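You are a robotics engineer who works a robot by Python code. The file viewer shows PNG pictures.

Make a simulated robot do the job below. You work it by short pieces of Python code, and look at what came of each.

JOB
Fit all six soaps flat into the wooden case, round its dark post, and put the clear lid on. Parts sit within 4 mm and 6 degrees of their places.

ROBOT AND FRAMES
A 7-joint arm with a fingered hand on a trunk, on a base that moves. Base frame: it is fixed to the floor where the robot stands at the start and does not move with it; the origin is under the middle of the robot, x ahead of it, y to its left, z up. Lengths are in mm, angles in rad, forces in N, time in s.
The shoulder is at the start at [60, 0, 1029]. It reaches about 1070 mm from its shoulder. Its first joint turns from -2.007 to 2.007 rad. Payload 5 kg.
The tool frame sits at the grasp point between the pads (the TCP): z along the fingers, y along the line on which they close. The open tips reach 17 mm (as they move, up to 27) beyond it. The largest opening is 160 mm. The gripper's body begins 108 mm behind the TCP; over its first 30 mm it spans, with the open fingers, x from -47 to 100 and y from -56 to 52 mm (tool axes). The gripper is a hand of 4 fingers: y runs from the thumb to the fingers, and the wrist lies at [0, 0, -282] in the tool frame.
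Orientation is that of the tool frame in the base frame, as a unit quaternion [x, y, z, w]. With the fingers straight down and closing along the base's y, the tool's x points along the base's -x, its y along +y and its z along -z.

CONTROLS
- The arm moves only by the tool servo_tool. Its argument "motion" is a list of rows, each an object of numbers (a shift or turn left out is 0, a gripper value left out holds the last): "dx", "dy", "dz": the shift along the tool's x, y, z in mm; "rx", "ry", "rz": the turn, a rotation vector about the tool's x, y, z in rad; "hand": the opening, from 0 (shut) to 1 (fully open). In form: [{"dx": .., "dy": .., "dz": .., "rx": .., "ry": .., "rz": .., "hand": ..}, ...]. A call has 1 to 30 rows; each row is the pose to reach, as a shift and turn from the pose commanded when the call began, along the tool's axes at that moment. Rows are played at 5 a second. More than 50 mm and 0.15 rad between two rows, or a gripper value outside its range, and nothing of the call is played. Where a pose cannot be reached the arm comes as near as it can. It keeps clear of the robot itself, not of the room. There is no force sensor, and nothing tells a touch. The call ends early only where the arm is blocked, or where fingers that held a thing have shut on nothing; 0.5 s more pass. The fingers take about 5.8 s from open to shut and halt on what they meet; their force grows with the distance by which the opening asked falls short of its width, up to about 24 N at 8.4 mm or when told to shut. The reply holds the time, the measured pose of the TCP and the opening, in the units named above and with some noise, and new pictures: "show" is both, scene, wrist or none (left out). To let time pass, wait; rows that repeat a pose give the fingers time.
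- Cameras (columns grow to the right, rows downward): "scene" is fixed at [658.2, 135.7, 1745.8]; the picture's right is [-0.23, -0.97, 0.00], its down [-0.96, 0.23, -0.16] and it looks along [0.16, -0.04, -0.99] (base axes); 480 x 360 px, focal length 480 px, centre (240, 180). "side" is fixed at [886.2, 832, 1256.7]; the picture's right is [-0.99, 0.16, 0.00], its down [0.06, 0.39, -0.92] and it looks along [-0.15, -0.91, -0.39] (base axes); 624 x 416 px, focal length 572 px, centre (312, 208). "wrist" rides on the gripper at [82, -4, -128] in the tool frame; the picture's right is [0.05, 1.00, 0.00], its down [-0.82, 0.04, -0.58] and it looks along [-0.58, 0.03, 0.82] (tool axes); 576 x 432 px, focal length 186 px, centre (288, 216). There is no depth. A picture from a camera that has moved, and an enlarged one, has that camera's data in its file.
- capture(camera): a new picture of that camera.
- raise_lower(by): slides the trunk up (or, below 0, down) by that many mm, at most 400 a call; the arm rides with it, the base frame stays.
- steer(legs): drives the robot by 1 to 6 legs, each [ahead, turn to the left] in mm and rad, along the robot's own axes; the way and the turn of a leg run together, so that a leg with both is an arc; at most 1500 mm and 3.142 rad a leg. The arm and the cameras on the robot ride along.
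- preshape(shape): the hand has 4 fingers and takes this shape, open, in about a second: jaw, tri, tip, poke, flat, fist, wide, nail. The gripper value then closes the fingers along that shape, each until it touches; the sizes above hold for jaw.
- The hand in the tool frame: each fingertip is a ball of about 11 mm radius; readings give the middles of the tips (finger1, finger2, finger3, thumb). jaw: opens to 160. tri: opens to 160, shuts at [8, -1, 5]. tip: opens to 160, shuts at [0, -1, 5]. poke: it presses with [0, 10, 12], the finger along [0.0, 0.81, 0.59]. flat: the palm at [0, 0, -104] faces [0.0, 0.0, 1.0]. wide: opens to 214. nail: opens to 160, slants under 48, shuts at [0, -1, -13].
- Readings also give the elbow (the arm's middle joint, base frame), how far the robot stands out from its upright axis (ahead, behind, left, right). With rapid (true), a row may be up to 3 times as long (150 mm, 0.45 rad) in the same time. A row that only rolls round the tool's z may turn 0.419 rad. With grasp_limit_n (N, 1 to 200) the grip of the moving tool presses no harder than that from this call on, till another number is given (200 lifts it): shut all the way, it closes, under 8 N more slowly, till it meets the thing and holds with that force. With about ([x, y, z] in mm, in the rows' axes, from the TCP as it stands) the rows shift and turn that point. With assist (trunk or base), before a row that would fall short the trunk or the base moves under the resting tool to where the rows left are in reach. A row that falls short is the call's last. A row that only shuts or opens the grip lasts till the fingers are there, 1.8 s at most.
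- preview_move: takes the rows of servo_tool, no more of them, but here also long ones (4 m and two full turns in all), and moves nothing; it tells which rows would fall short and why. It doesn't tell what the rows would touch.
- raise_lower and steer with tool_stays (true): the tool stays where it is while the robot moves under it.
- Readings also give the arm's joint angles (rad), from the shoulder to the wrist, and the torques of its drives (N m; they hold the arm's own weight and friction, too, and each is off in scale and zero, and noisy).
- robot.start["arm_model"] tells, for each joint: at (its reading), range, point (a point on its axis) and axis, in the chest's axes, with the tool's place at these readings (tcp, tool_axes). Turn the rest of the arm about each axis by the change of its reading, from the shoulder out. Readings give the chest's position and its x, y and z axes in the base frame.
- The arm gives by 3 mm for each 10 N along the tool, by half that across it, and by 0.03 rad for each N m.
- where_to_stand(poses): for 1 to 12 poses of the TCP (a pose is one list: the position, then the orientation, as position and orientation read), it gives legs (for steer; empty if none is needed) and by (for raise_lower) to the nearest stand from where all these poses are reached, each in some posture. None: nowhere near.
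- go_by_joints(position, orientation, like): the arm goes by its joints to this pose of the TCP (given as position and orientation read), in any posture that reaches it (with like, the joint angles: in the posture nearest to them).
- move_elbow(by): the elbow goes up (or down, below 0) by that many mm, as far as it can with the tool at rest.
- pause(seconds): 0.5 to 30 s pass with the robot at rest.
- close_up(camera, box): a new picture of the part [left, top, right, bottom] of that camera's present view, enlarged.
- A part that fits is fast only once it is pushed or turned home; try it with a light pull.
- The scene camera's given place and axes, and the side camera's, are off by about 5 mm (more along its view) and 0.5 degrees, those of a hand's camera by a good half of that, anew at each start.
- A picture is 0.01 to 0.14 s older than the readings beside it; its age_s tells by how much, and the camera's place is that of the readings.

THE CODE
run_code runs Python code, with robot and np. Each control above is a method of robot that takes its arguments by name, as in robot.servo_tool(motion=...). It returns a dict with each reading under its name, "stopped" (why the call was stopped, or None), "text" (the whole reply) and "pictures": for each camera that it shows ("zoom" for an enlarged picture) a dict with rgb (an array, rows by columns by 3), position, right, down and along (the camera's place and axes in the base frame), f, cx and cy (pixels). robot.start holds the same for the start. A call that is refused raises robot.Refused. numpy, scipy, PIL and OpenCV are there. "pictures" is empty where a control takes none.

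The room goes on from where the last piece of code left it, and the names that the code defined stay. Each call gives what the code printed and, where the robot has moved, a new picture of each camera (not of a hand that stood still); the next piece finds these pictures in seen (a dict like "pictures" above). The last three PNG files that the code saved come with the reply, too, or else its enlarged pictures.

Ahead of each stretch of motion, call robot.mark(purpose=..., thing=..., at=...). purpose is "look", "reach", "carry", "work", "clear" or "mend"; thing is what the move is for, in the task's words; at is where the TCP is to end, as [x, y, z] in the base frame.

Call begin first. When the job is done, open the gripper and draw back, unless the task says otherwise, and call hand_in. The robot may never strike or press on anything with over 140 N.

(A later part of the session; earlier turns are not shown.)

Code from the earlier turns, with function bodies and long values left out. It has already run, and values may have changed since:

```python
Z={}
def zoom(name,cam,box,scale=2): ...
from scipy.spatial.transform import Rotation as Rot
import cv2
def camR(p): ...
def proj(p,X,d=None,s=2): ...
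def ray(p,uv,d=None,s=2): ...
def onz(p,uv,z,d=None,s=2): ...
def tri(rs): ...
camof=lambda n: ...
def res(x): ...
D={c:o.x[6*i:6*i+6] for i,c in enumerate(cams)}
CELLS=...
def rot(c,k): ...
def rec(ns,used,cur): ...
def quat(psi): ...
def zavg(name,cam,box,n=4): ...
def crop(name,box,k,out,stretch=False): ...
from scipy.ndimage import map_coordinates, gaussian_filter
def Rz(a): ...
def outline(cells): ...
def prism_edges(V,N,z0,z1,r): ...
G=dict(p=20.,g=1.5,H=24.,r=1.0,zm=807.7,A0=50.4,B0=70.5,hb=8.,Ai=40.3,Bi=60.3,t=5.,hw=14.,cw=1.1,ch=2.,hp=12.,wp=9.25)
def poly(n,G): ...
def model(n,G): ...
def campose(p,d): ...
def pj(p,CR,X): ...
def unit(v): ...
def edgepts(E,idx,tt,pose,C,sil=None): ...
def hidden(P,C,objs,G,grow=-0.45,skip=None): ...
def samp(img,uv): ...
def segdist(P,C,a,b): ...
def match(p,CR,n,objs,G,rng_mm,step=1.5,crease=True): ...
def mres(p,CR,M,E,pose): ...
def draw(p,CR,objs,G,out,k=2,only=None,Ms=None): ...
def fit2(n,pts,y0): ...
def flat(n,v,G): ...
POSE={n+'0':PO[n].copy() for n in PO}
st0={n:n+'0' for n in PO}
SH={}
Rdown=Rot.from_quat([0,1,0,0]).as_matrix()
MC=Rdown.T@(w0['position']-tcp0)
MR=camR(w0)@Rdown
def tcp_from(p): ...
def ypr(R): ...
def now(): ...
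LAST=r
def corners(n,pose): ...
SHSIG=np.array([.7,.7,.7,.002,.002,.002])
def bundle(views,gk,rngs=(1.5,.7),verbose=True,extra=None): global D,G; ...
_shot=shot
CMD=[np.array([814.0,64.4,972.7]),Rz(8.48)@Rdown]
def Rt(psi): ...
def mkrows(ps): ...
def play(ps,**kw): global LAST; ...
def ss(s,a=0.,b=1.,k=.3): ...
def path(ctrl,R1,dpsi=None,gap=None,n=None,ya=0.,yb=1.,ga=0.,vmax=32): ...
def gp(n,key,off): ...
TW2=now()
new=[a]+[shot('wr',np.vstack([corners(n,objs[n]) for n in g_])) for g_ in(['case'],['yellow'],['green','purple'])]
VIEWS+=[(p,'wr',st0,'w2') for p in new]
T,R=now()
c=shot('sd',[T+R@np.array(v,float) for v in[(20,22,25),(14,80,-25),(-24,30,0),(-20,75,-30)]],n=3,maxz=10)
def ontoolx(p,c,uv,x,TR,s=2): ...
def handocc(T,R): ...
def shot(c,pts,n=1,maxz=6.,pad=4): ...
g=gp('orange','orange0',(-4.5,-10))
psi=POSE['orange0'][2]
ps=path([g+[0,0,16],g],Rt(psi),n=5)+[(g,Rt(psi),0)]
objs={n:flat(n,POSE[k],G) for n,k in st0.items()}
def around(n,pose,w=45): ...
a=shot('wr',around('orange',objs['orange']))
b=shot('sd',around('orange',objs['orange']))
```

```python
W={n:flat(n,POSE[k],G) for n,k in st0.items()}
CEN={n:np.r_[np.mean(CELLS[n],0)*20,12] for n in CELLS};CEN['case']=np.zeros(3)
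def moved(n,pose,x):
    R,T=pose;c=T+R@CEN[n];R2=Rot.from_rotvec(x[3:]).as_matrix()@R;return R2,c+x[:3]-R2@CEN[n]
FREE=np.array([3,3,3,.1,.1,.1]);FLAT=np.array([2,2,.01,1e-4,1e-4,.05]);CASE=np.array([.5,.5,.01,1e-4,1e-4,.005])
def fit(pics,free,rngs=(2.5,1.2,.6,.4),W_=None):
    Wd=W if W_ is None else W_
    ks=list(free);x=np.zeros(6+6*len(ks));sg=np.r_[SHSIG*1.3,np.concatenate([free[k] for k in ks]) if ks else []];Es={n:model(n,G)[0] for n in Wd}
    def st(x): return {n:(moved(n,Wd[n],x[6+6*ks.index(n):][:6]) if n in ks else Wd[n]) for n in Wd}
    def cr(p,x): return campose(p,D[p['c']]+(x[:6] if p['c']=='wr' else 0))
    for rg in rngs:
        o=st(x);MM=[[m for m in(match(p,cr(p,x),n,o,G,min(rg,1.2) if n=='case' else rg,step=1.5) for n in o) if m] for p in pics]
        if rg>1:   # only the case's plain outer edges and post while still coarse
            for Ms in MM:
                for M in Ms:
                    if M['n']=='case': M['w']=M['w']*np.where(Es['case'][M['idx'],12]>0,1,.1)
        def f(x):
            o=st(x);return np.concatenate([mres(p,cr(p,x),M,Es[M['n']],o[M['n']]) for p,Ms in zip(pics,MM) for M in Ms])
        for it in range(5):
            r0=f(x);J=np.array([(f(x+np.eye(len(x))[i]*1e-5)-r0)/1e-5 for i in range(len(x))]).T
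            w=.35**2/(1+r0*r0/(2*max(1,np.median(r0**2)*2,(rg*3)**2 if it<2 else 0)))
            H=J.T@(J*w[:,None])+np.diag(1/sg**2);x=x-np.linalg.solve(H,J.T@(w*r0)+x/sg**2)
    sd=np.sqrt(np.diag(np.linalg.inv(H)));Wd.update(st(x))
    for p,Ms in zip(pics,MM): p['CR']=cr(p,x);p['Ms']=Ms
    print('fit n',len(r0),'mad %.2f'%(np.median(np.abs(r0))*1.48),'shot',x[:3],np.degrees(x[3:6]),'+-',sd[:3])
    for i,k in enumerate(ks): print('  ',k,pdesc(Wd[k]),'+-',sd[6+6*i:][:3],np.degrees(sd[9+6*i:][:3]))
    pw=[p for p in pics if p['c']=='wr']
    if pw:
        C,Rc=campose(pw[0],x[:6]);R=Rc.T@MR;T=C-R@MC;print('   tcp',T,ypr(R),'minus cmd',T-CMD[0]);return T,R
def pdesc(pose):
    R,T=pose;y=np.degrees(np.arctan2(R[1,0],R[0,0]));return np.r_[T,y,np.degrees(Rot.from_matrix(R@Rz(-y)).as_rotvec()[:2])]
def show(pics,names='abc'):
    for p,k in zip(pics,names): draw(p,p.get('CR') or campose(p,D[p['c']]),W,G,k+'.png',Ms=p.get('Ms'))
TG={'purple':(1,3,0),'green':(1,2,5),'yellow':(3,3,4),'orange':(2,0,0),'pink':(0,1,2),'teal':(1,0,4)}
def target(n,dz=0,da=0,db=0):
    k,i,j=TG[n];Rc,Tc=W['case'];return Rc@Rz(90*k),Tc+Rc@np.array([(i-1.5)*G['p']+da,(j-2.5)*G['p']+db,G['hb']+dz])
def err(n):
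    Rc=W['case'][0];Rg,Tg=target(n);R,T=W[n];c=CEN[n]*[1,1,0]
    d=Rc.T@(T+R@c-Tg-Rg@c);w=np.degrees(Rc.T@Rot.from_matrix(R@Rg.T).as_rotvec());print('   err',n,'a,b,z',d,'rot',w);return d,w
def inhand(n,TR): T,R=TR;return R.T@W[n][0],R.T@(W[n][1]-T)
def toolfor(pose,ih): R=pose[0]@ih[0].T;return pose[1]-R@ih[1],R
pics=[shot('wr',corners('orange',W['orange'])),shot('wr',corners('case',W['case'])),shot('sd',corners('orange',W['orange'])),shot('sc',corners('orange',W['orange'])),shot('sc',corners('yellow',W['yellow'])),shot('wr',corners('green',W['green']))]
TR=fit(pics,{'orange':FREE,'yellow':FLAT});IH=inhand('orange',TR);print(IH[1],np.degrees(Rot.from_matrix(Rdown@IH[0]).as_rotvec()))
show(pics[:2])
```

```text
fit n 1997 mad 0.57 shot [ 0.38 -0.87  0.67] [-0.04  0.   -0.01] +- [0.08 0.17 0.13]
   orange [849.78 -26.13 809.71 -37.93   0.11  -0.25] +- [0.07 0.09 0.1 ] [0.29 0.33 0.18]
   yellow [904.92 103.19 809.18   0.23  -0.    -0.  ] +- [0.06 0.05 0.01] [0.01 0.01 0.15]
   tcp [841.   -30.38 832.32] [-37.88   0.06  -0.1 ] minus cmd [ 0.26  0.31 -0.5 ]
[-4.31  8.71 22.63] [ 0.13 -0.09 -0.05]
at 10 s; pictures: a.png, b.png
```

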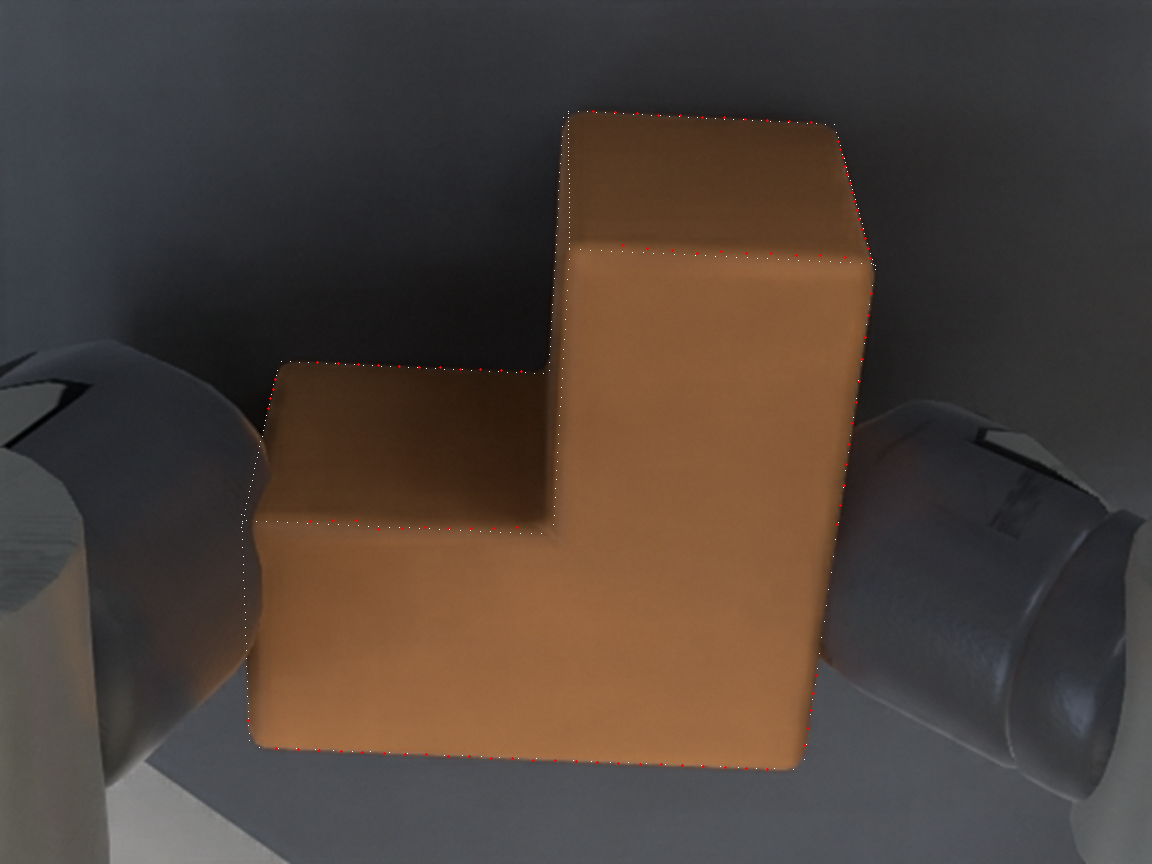

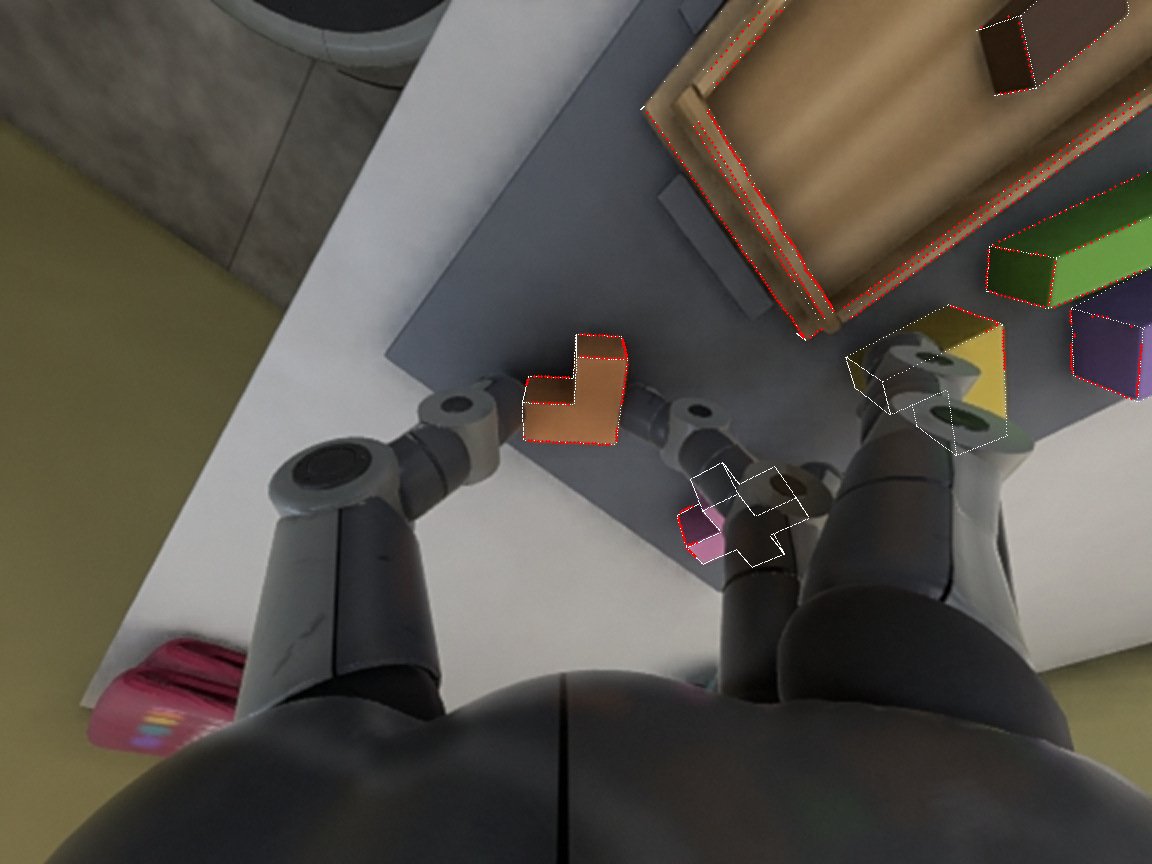

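```python
def carry(n,dz,lift=60,over=40,dpsi=None,ya=.15,yb=.97,off=np.zeros(3),da=0,db=0,n_=8):
    T,R=toolfor(target(n,dz,da,db),IH);R=Rt(ypr(R)[0]);T=target(n,dz,da,db)[1]-R@IH[1]-off
    robot.mark(purpose='carry',thing=n+' soap',at=[float(a) for a in T-[0,0,dz-3]])
    ps=path([CMD[0]+[0,0,lift],T+[0,0,over],T],R,dpsi=dpsi,ya=ya,yb=yb,n=n_)
    pv=robot.preview_move(motion=mkrows(ps));assert 'every row is in reach' in pv['text'],pv['text']
    print(len(ps),'rows');return play(ps)
def look(n,extra={},held=True,rngs=(2.5,1.2,.6,.4)):
    global IH,TR,pics
    if held:
        T,R=now();W[n]=(R@IH[0],T+R@IH[1])
    cs=corners('case',W['case']);cn=corners(n,W[n])
    pics=[shot('wr',cn,pad=12),shot('sd',np.vstack([cn,W['case'][1]]),n=2),shot('wr',cs),shot('sc',np.vstack([cn,cs]))]
    TR=fit(pics,{n:FREE,'case':CASE,**extra},rngs=rngs)
    if held:
        I=inhand(n,TR);print('   in hand',I[1],'change',I[1]-IH[1],np.degrees(Rot.from_matrix(I[0]@IH[0].T).as_rotvec()));IH=I
    err(n);show(pics[:2])
carry('orange',17)
look('orange')
```

```text
23 rows
stopped None t 14.5 cmd [793.24  74.1  856.23] [-169.09    0.      0.  ] read [793.9, 74.6, 856.0] cam [792.93  75.53 856.16] [-169.15    0.23    0.1 ] gap 34.3
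  tips [[30.6, 95.3, 3.8], [0.3, 26.1, 5.6], [-30.2, 95.1, 4.8], [0.1, -30.9, 3.7]] q [-0.3, 0.339, -0.403, 2.03, -0.065, 0.942, 1.066] tq [-0.17, -16.57, -2.82, -9.62, 0.06, 0.4, -0.18] trunk [-638.0, 352.0]
fit n 1914 mad 0.43 shot [ 0.17 -1.15 -0.34] [ 0.   -0.12  0.17] +- [0.24 0.22 0.11]
   orange [ 791.67   66.    832.95 -168.85    0.22   -0.02] +- [0.06 0.09 0.1 ] [0.28 0.3  0.17]
   case [810.74 119.61 809.18  10.85   0.     0.  ] +- [0.02 0.03 0.01] [0.01 0.01 0.03]
   tcp [794.14  75.35 855.78] [-168.94    0.22    0.1 ] minus cmd [ 0.89  1.25 -0.45]
   in hand [-4.19  8.8  22.8 ] change [0.12 0.09 0.17] [ 0.11  0.2  -0.14]
   err orange a,b,z [ 1.2   1.05 16.38] rot [ 0.22 -0.06  0.3 ]
at 14 s; pictures: scene, wrist, side, a.png, b.png
```

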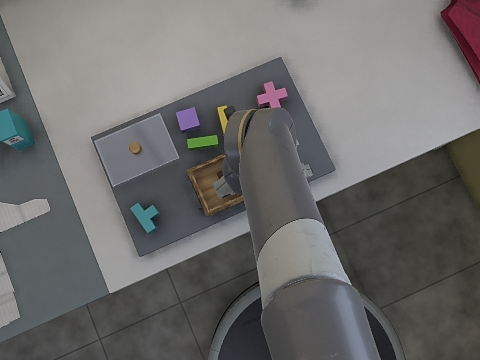

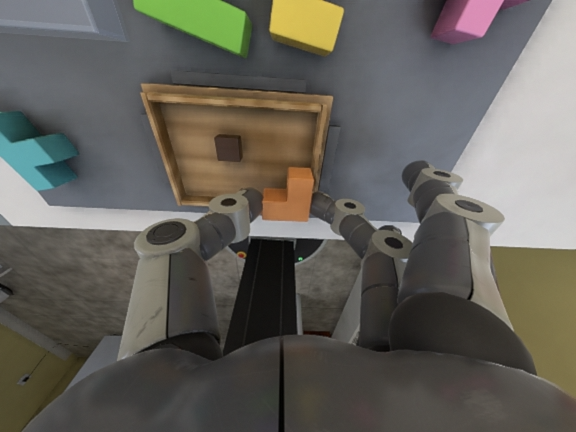

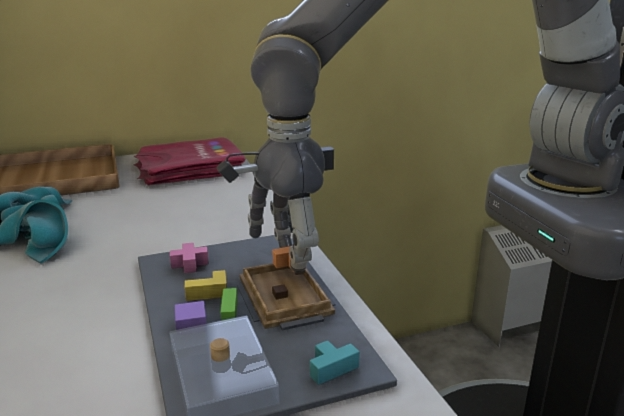

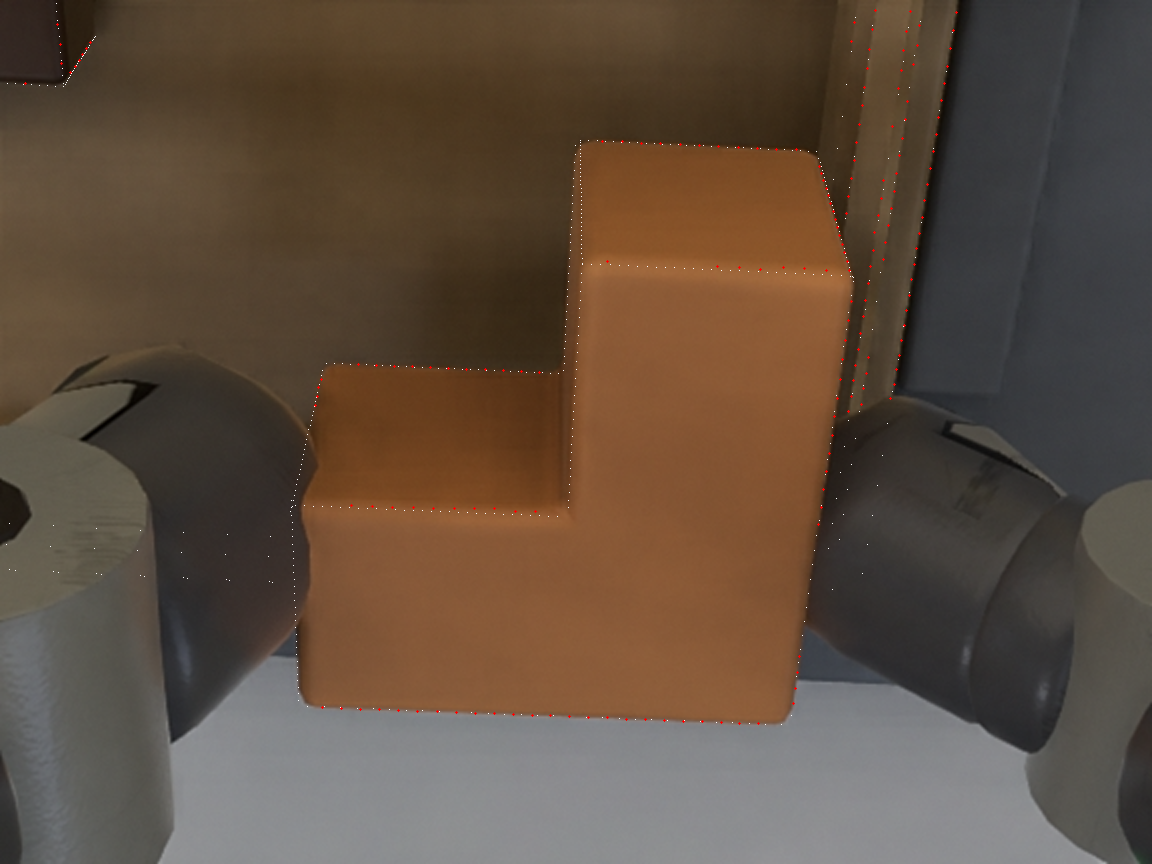

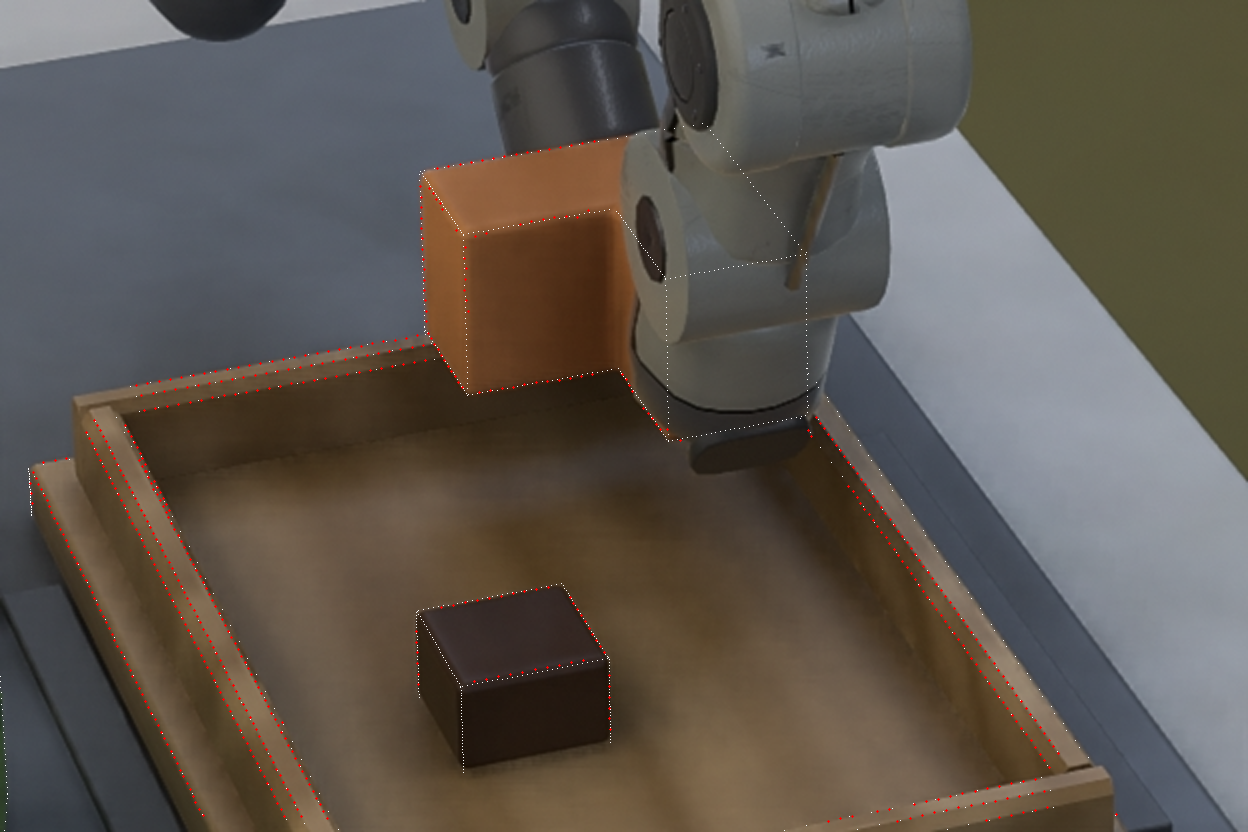

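```python
pw=[p for p in pics if p['c']=='wr']
def keep(pw,st,sid,heldn=None):
    for p in pw:
        q=dict(p)
        if heldn:
            R,T=W[heldn];q['occ']=list(p['occ'])+[(T+R@[x*20,y*20,6],T+R@[x*20,y*20,18],17) for x,y in CELLS[heldn]]
        VIEWS.append((q,'wr',st,sid))
keep(pw+[shot('wr',np.vstack([corners('yellow',W['yellow']),corners('green',W['green'])])),shot('wr',corners('teal',W['teal']))],{k:v for k,v in st0.items() if k!='orange'},'w3','orange')
def lower(n,dz,da=0,db=0,nrows=5,tilt=False):
    pose=target(n,dz,da,db);c=CEN[n]*[1,1,0]
    dR=pose[0]@W[n][0].T
    if not tilt: dR=Rz(np.degrees(np.arctan2(dR[1,0]-dR[0,1],dR[0,0]+dR[1,1])))
    Tn=pose[1]+pose[0]@c-dR@(W[n][1]+W[n][0]@c-TR[0]);T=CMD[0]+Tn-TR[0]
    robot.mark(purpose='carry',thing=n+' soap',at=[float(a) for a in T])
    return play(path([np.r_[T[:2],CMD[0][2]-1],np.r_[T[:2],CMD[0][2]-4 if CMD[0][2]-T[2]>6 else (CMD[0][2]-1+T[2])/2],T],dR@CMD[1],n=nrows,yb=.45))
lower('orange',4.8,-.3,-.3)
look('orange')
```

```text
stopped None t 15.8 cmd [792.03  72.51 844.64] [-169.39    0.      0.  ] read [792.2, 73.4, 846.0] cam [792.38  75.49 846.15] [-169.61    0.19    0.  ] gap 34.3
  tips [[30.6, 95.3, 3.8], [0.3, 26.1, 5.6], [-30.2, 95.1, 4.8], [0.1, -30.9, 3.7]] q [-0.295, 0.354, -0.401, 2.044, -0.045, 0.911, 1.072] tq [-0.97, -14.93, -1.67, -9.76, 0.13, 0.41, -0.13] trunk [-638.0, 352.0]
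fit n 1722 mad 0.46 shot [1.01 0.27 0.11] [-0.07  0.16  0.23] +- [0.3  0.28 0.13]
   orange [ 789.72   65.73  823.17 -169.5     0.7     0.51] +- [0.07 0.09 0.11] [0.29 0.3  0.18]
   case [810.76 119.76 809.18  10.85   0.     0.  ] +- [0.02 0.03 0.01] [0.01 0.01 0.03]
   tcp [792.39  74.9  846.12] [-169.51    0.46   -0.  ] minus cmd [0.36 2.4  1.47]
   in hand [-4.32  8.71 22.88] change [-0.13 -0.08  0.07] [ 0.35 -0.58  0.08]
   err orange a,b,z [-0.74  0.94  6.62] rot [ 0.78  0.37 -0.36]
at 16 s; pictures: scene, wrist, side, a.png, b.png
```

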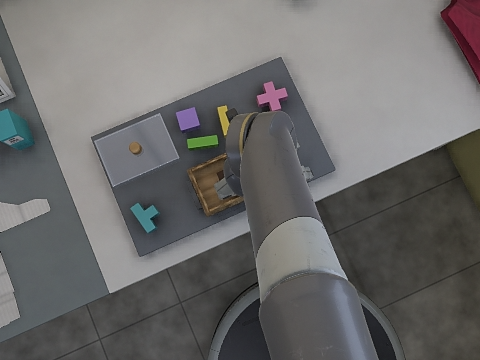

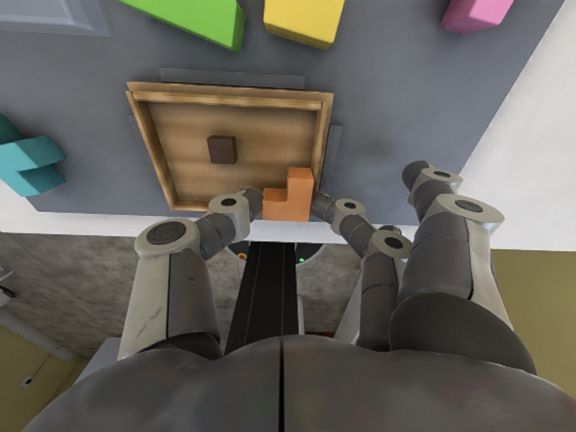

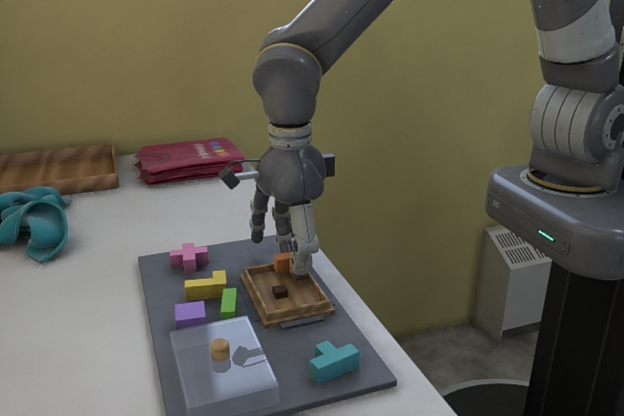

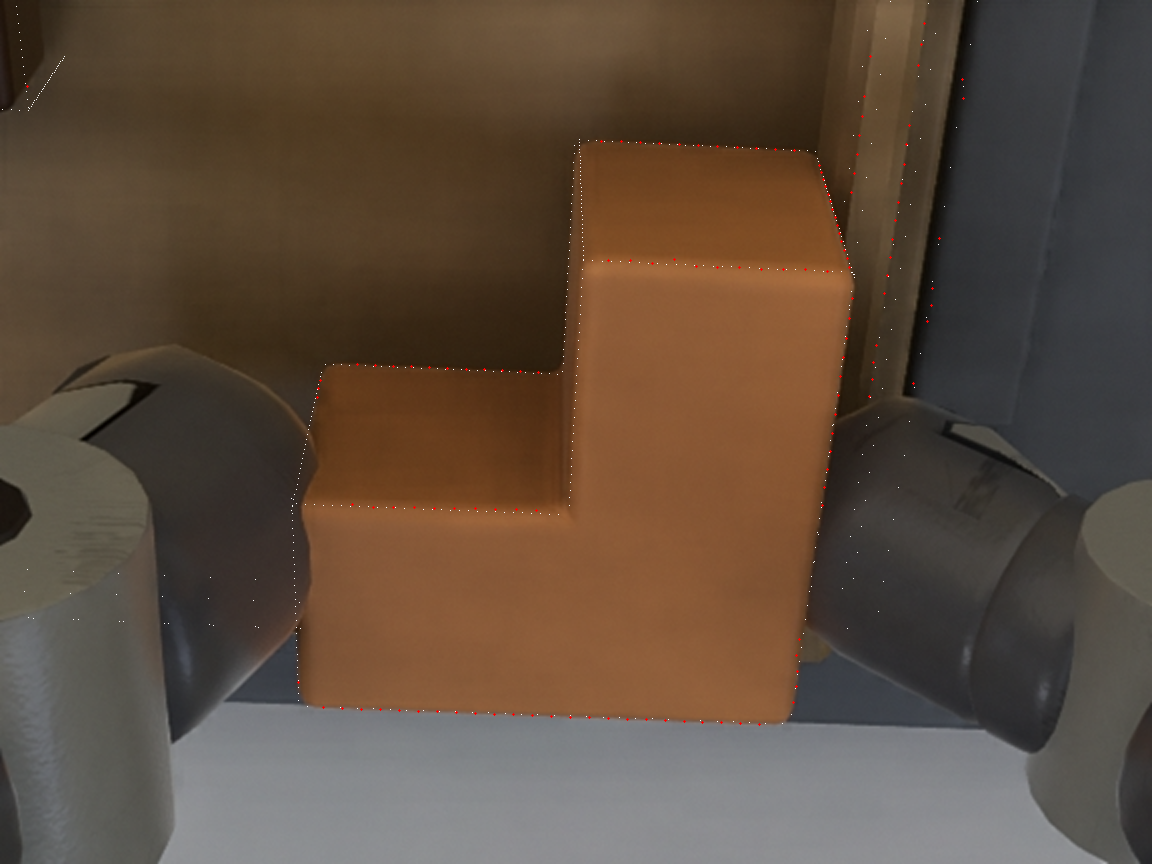

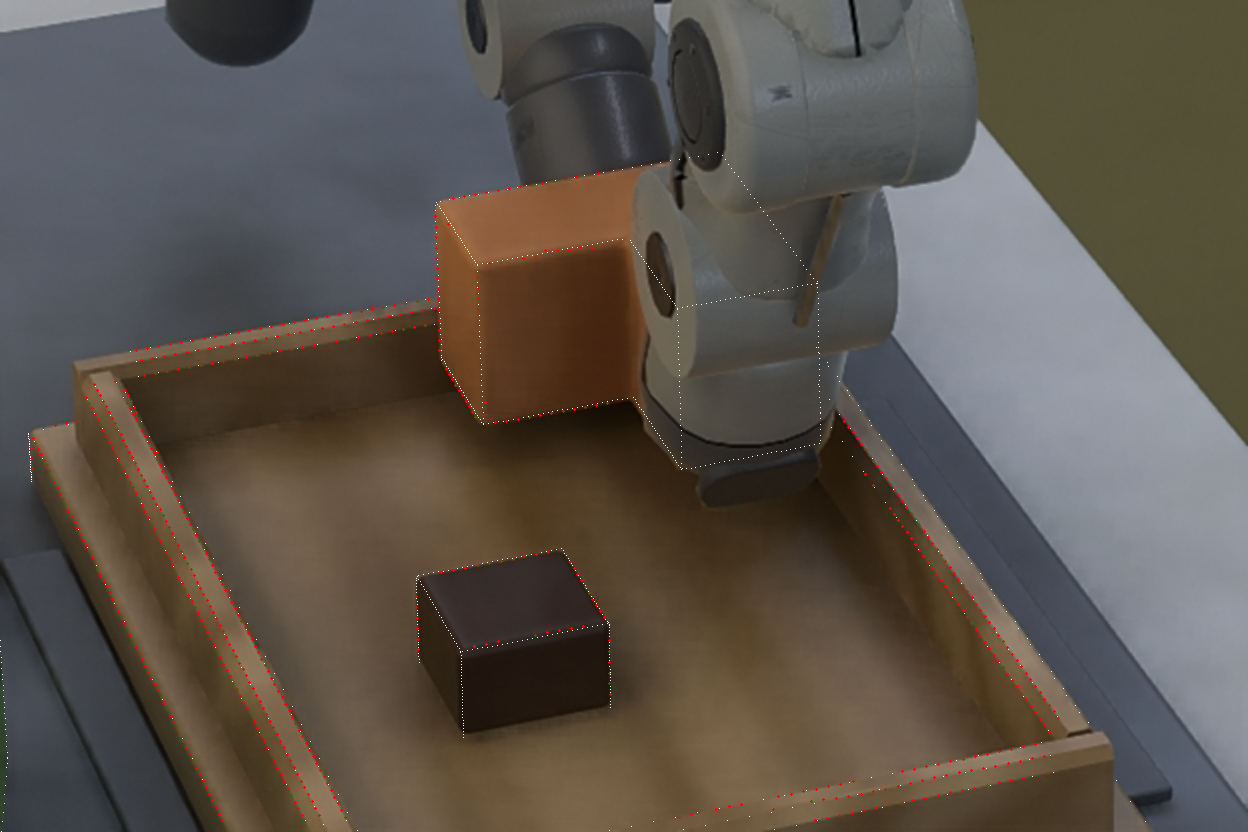

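```python
def samples(p,CR,n,objs,step=3.):
    E,_=model(n,G);idx=[];tt=[]
    for i,e in enumerate(E):
        L=np.linalg.norm(e[3:6]-e[:3]);k=np.arange(2.,L-1.9,step if L>20 else step/2)/L;idx+=[i]*len(k);tt+=list(k)
    idx=np.array(idx);tt=np.array(tt);C=CR[0]
    P,dr,f1,f2,sil,m=edgepts(E,idx,tt,objs[n],C)
    ok=(sil&(np.maximum(f1,f2)>.06))|(np.minimum(f1,f2)>.12)
    ok&=~hidden(P+m*.3,C,{n:objs[n]},G)&~hidden(P,C,objs,G,grow=2,skip=n)
    for a,b,rad in p.get('occ',[]): ok&=segdist(P,C,a,b)>rad+1
    uv=pj(p,CR,P);h,w=p['rgb'].shape[:2];ok&=(uv[:,0]>12)&(uv[:,0]<w-12)&(uv[:,1]>12)&(uv[:,1]<h-12)&((P-C)@CR[1][2]>20)
    P,dr,uv=P[ok],dr[ok],uv[ok];td=unit(pj(p,CR,P+dr*.1)-uv) if len(P) else np.zeros((0,2))
    return P,np.c_[-td[:,1],td[:,0]]
def coarse(pics,names,Wd,x6=np.zeros(6),span=3.,zspan=2.):
    gx=np.arange(-span,span+.01,.4);gz=np.arange(-zspan,zspan+.01,.67);grid=np.array([(a,b,c) for a in gx for b in gx for c in gz]);sc=np.zeros(len(grid))
    for p in pics:
        CR=campose(p,D[p['c']]+(x6 if p['c']=='wr' else 0));ppm=p['f']/np.linalg.norm(CR[0]-CMD[0]);s=max(.7,.25*ppm);im=p['rgb'].astype(np.float32)
        gu=gaussian_filter(im,(s,s,0),order=(0,1,0))*s;gv=gaussian_filter(im,(s,s,0),order=(1,0,0))*s
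        for n in names:
            P,nn=samples(p,CR,n,Wd)
            if len(P)<3: continue
            uv=(pj(p,CR,(P[None]+grid[:,None]).reshape(-1,3)).reshape(len(grid),-1,2)-.5).astype(np.float32)
            a=cv2.remap(gu,uv[...,0],uv[...,1],cv2.INTER_LINEAR)*nn[None,:,0:1]+cv2.remap(gv,uv[...,0],uv[...,1],cv2.INTER_LINEAR)*nn[None,:,1:2]
            sc+=np.minimum(np.linalg.norm(a,axis=2),18).sum(1)
    return grid[sc.argmax()] if sc.max()>0 else np.zeros(3)
def fit(pics,free,rngs=(1.2,.7,.5,.4),held=None):
    Wd=W
    ks=list(free);x=np.zeros(6+6*len(ks));sg=np.r_[SHSIG*1.3,np.concatenate([free[k] for k in ks]) if ks else []];Es={n:model(n,G)[0] for n in Wd}
    pw=[p for p in pics if p['c']=='wr']
    if pw:
        d=coarse(pw,[n for n in Wd if n!=held],Wd);x[:3]=camR(pw[0])@(-d)
        if held: Wd[held]=(Wd[held][0],Wd[held][1]-d)
    if held:
        d=coarse(pics,[held],Wd,x[:6]);Wd[held]=(Wd[held][0],Wd[held][1]+d)
    def st(x): return {n:(moved(n,Wd[n],x[6+6*ks.index(n):][:6]) if n in ks else Wd[n]) for n in Wd}
    def cr(p,x): return campose(p,D[p['c']]+(x[:6] if p['c']=='wr' else 0))
    for rg in rngs:
        o=st(x);MM=[[m for m in(match(p,cr(p,x),n,o,G,min(rg,.6) if n=='case' else rg,step=1.5) for n in o) if m] for p in pics]
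        def f(x):
            o=st(x);return np.concatenate([mres(p,cr(p,x),M,Es[M['n']],o[M['n']]) for p,Ms in zip(pics,MM) for M in Ms])
        for it in range(5):
            r0=f(x);J=np.array([(f(x+np.eye(len(x))[i]*1e-5)-r0)/1e-5 for i in range(len(x))]).T
            w=.35**2/(1+r0*r0/(2*max(1,np.median(r0**2)*2,(rg*3)**2 if it<2 else 0)))
            H=J.T@(J*w[:,None])+np.diag(1/sg**2);x=x-np.linalg.solve(H,J.T@(w*r0)+x/sg**2)
    sd=np.sqrt(np.diag(np.linalg.inv(H)));Wd.update(st(x))
    for p,Ms in zip(pics,MM): p['CR']=cr(p,x);p['Ms']=Ms;p['x6']=x[:6]
    print('fit n',len(r0),'mad %.2f'%(np.median(np.abs(r0))*1.48),'shot',x[:3],np.degrees(x[3:6]),'+-',sd[:3])
    for i,k in enumerate(ks): print('  ',k,pdesc(Wd[k]),'+-',sd[6+6*i:][:3],np.degrees(sd[9+6*i:][:3]))
    if pw:
        C,Rc=campose(pw[0],x[:6]);R=Rc.T@MR;T=C-R@MC;print('   tcp',T,ypr(R),'minus cmd',T-CMD[0]);return T,R
def look(n,extra={},held=True,rngs=(1.5,.8,.5,.4),sgn=FREE):
    global IH,TR,pics
    if held:
        T,R=now();W[n]=(R@IH[0],T+R@IH[1])
    cs=corners('case',W['case']);cn=corners(n,W[n])
    pics=[shot('wr',cn,pad=12),shot('sd',np.vstack([cn,W['case'][1]]),n=2),shot('wr',cs),shot('sc',np.vstack([cn,cs]))]
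    TR=fit(pics,{n:sgn,'case':CASE,**extra},rngs=rngs,held=n)
    if held:
        I=inhand(n,TR);print('   in hand',I[1],'change',I[1]-IH[1],np.degrees(Rot.from_matrix(I[0]@IH[0].T).as_rotvec()));IH=I
    err(n);show(pics[:2])
look('orange')
```

```text
fit n 1963 mad 0.43 shot [ 1.39 -0.53  0.98] [ 0.06 -0.09  0.05] +- [0.22 0.21 0.1 ]
   orange [ 789.89   64.5   822.23 -169.47    0.31    0.  ] +- [0.06 0.07 0.11] [0.27 0.31 0.16]
   case [810.75 119.76 809.18  10.84   0.     0.  ] +- [0.02 0.03 0.01] [0.01 0.01 0.03]
   tcp [792.49  73.85 845.13] [-169.51    0.13    0.05] minus cmd [0.46 1.34 0.48]
   in hand [-4.25  8.77 22.88] change [0.07 0.05 0.  ] [-0.17  0.54 -0.03]
   err orange a,b,z [-0.79 -0.3   5.68] rot [ 0.3  -0.06 -0.31]
at 16 s; pictures: a.png, b.png
```

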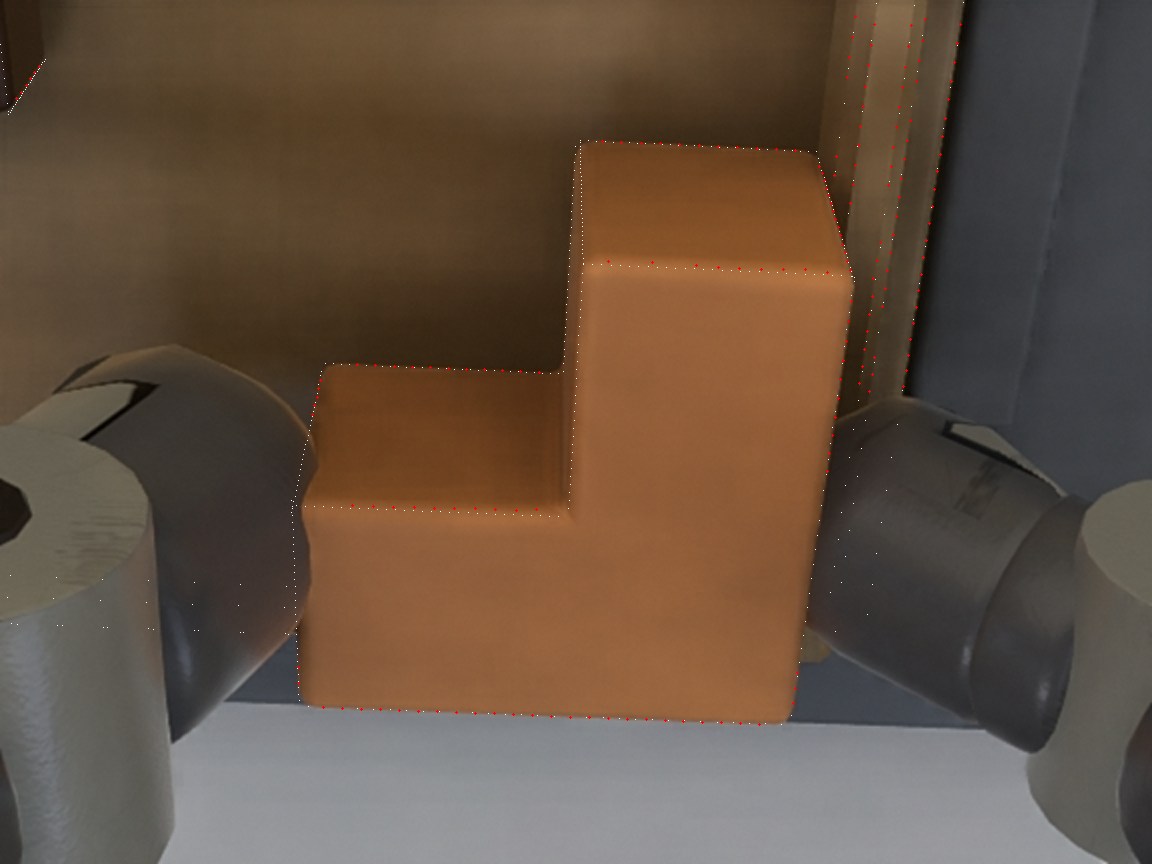

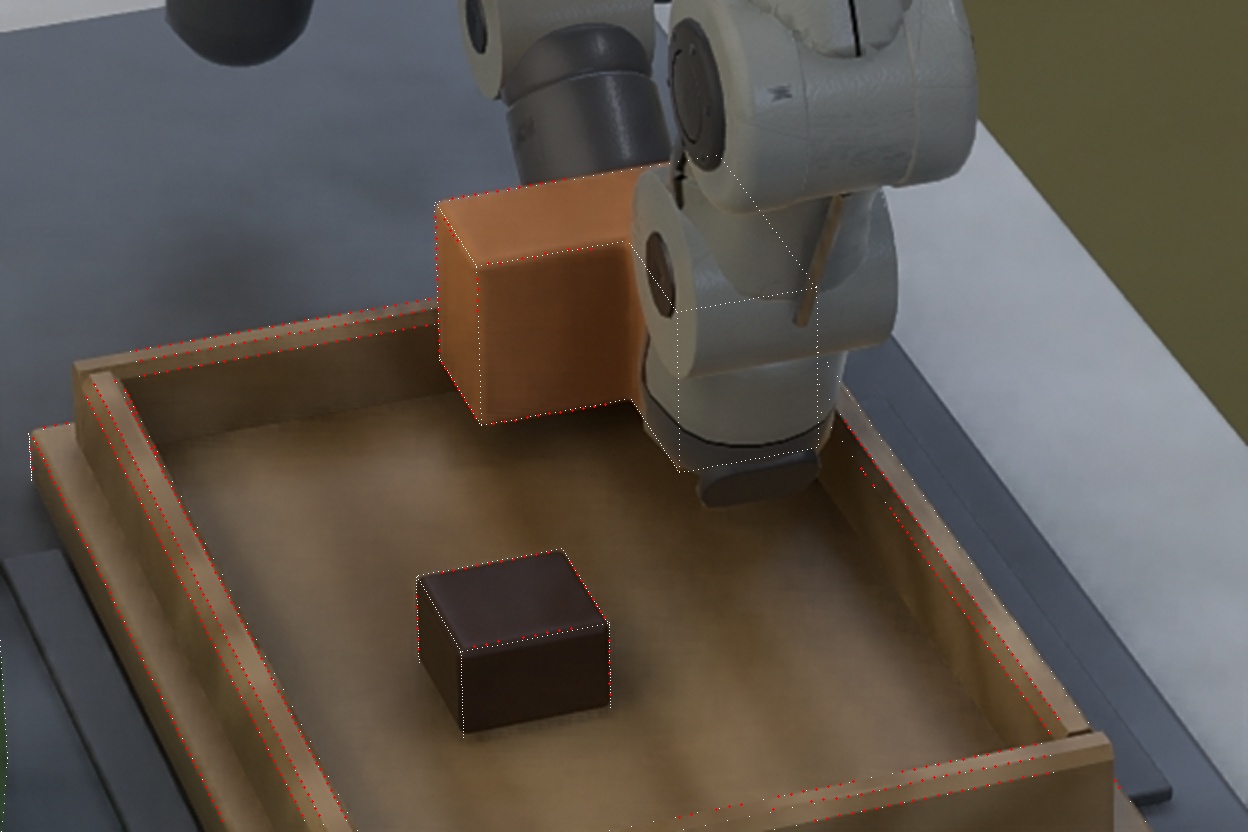

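```python
def release(n,gap):
    robot.mark(purpose='clear',thing=n+' soap',at=[float(a) for a in CMD[0]])
    play([(CMD[0],CMD[1],gap)])
    y=pdesc(W[n])[3];W[n]=(Rz(y),np.r_[W[n][1][:2],target(n)[1][2]])
    look(n,held=False)
release('orange',46)
```

```text
stopped None t 17.3 cmd [792.03  72.51 844.64] [-169.39    0.      0.  ] read [792.6, 73.0, 844.8] cam [792.17  73.43 844.91] [-169.56    0.15    0.11] gap 43.8
  tips [[30.3, 123.5, -12.2], [-0.1, 33.3, 7.1], [-29.9, 123.0, -13.1], [0.1, -35.7, 5.3]] q [-0.293, 0.354, -0.4, 2.044, -0.044, 0.909, 1.072] tq [-0.53, -17.32, -1.74, -9.71, -0.01, 0.52, -0.07] trunk [-638.0, 352.0]
fit n 2100 mad 0.42 shot [-0.64 -0.58  0.13] [-0.   -0.03  0.03] +- [0.21 0.2  0.09]
   orange [ 789.78   64.99  817.29 -169.52   -0.16   -0.11] +- [0.06 0.06 0.09] [0.25 0.27 0.14]
   case [810.72 119.75 809.18  10.82   0.     0.  ] +- [0.02 0.03 0.01] [0.01 0.01 0.03]
   tcp [792.43  74.08 844.47] [-169.52    0.15    0.11] minus cmd [ 0.4   1.57 -0.18]
   err orange a,b,z [-0.76  0.19  0.68] rot [-0.17 -0.08 -0.35]
at 17 s; pictures: scene, wrist, side, a.png, b.png
```

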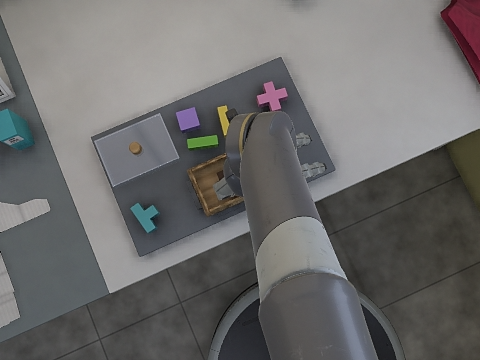

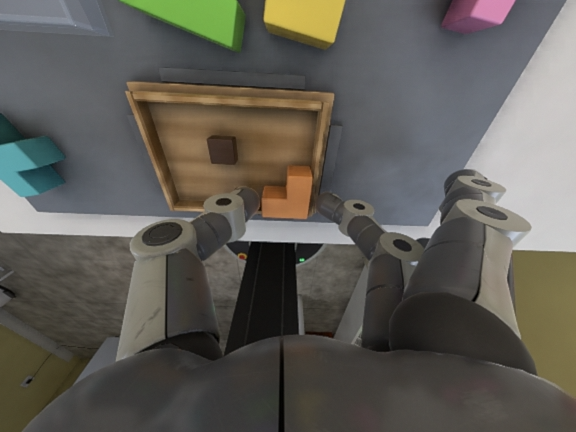

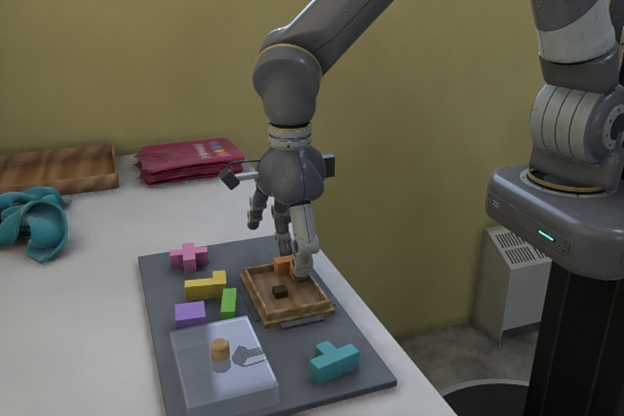

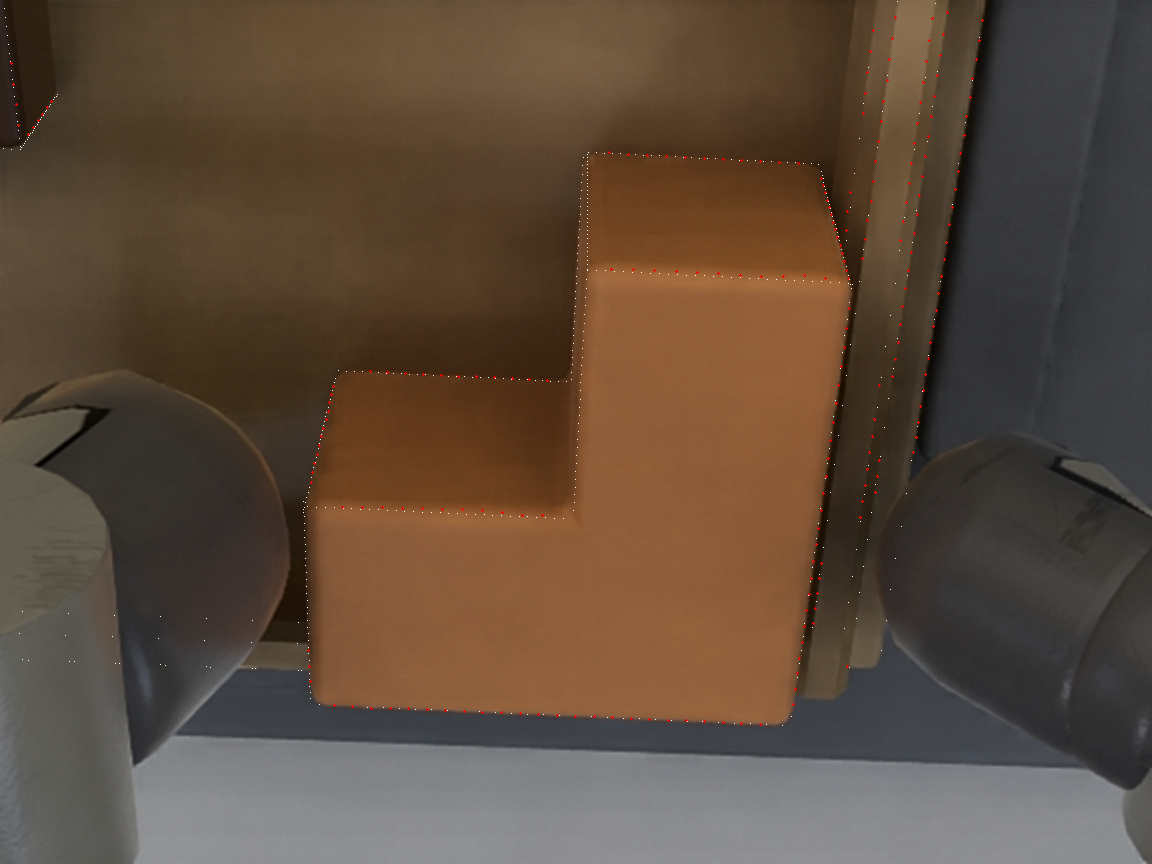

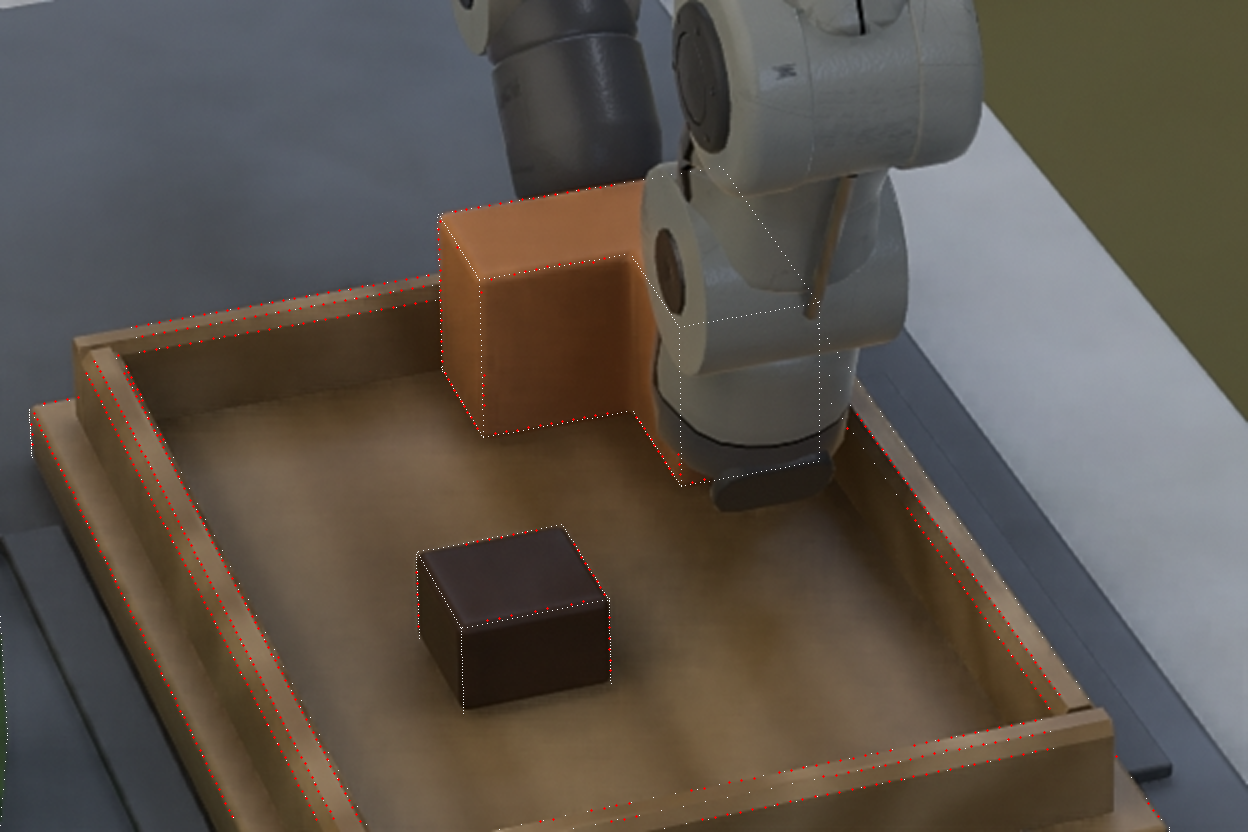

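```python
SH['w3']=np.r_[0.17,-1.15,-0.34,np.radians([0,-.12,.17])]
def rebundle():
    old=flat('case',POSE['case0'],G);bundle(VIEWS,list(G),rngs=(.7,.5));new_=flat('case',POSE['case0'],G)
    for n in W:
        if n in DONE+['case']:
            A=new_[0]@old[0].T;W[n]=(A@W[n][0],new_[1]+A@(W[n][1]-old[1]))
        else: W[n]=flat(n,POSE[n+'0'],G)
DONE=['orange'];rebundle()
def gpw(n,off,dz=1.5): R,T=W[n];return T+R@np.array([off[0],off[1],G['H']+dz])
def reach(n,g,psi,gap,lift=65,over=65,dpsi=None,end=0,ga=.25,n_=10,ya=.18,yb=.8):
    robot.mark(purpose='reach',thing=n+' soap',at=[float(a) for a in g])
    T0=CMD[0];e=g+[0,0,end]
    ps=path([T0+[0,0,lift*.35],T0+[0,0,lift],g+[0,0,over],g+[0,0,end+(over-end)*.35],e],Rt(psi),dpsi=dpsi,gap=gap,ya=ya,yb=yb,ga=ga,n=n_,vmax=45)
    pv=robot.preview_move(motion=mkrows(ps));assert 'every row is in reach' in pv['text'],pv['text']
    print(len(ps),'rows');return ps
g=gpw('teal',(0,-10));ps=reach('teal',g,pdesc(W['teal'])[3]-180,52)
for T,R,gg in ps: print(T,ypr(R)[0].round(1),gg)
```

```text
n 9370 mad 0.5205614067622182
sc [ 1.68  0.65 -0.25] [0.16 0.03 0.05] +- [1.29 1.19 2.46]
sd [ 0.31 -1.1  -1.52] [ 0.28 -0.05 -0.14] +- [1.47 1.79 2.13]
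wr [-0.81  0.36  1.92] [-0.15 -0.12 -0.06] +- [0.43 1.15 1.57]
p=20.04(0.05) g=0.97(0.05) H=23.62(0.09) r=1.27(0.08) zm=809.50(1.99) A0=50.84(0.12) B0=70.78(0.17) hb=7.48(0.08) Ai=40.64(0.10) Bi=60.70(0.14) t=5.06(0.03) hw=12.26(0.08) cw=1.18(0.01) ch=1.60(0.03) hp=12.29(0.15) wp=9.39(0.04)
case0 [810.21 119.49  10.83] [0.44 0.47 0.1 ]
green0 [891.15 154.99  -4.93] [0.55 0.55 0.12]
orange0 [849.82 -25.6  -37.84] [0.47 0.45 0.15]
pink0 [950.44   0.14   3.84] [0.61 0.52 0.12]
purple0 [933.73 162.52   4.21] [0.62 0.6  0.16]
teal0 [771.81 297.62  23.15] [0.6  0.76 0.13]
yellow0 [904.35 103.08   0.28] [0.54 0.51 0.12]
w0 [-0.06  0.05 -0.22] [-0.02  0.1  -0.06]
w1 [0.33 0.   0.82] [-0.05 -0.01 -0.06]
w2 [-0.42  0.2  -0.57] [-0.    0.03 -0.02]
w3 [ 0.05 -0.2   0.07] [ 0.03 -0.15  0.12]
22 rows
[792.03  72.51 845.82] -169.4 None
[792.03  72.51 849.33] -169.4 None
[792.03  72.51 855.13] -169.4 None
[792.03  72.51 863.17] -169.4 None
[792.03  72.51 872.94] -169.1 None
[792.03  72.51 882.73] -168.3 52
[791.96  73.4  892.14] -167.2 52
[791.21  83.44 899.32] -166.1 52
[789.61 104.63 903.79] -165.0 52
[787.17 136.97 905.56] -164.0 52
[783.88 180.47 904.63] -162.9 52
[780.6  223.96 901.52] -161.8 52
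[778.16 256.31 896.75] -160.7 52
[776.56 277.5  890.31] -159.6 52
[775.81 287.54 882.21] -158.6 52
[775.74 288.43 872.71] -157.5 52
[775.74 288.43 862.92] -156.9 52
[775.74 288.43 853.15] -156.8 52
[775.74 288.43 845.11] -156.8 52
[775.74 288.43 839.31] -156.8 52
[775.74 288.43 835.8 ] -156.8 52
[775.74 288.43 834.62] -156.8 52
at 17 s; pictures: scene, wrist, side
```

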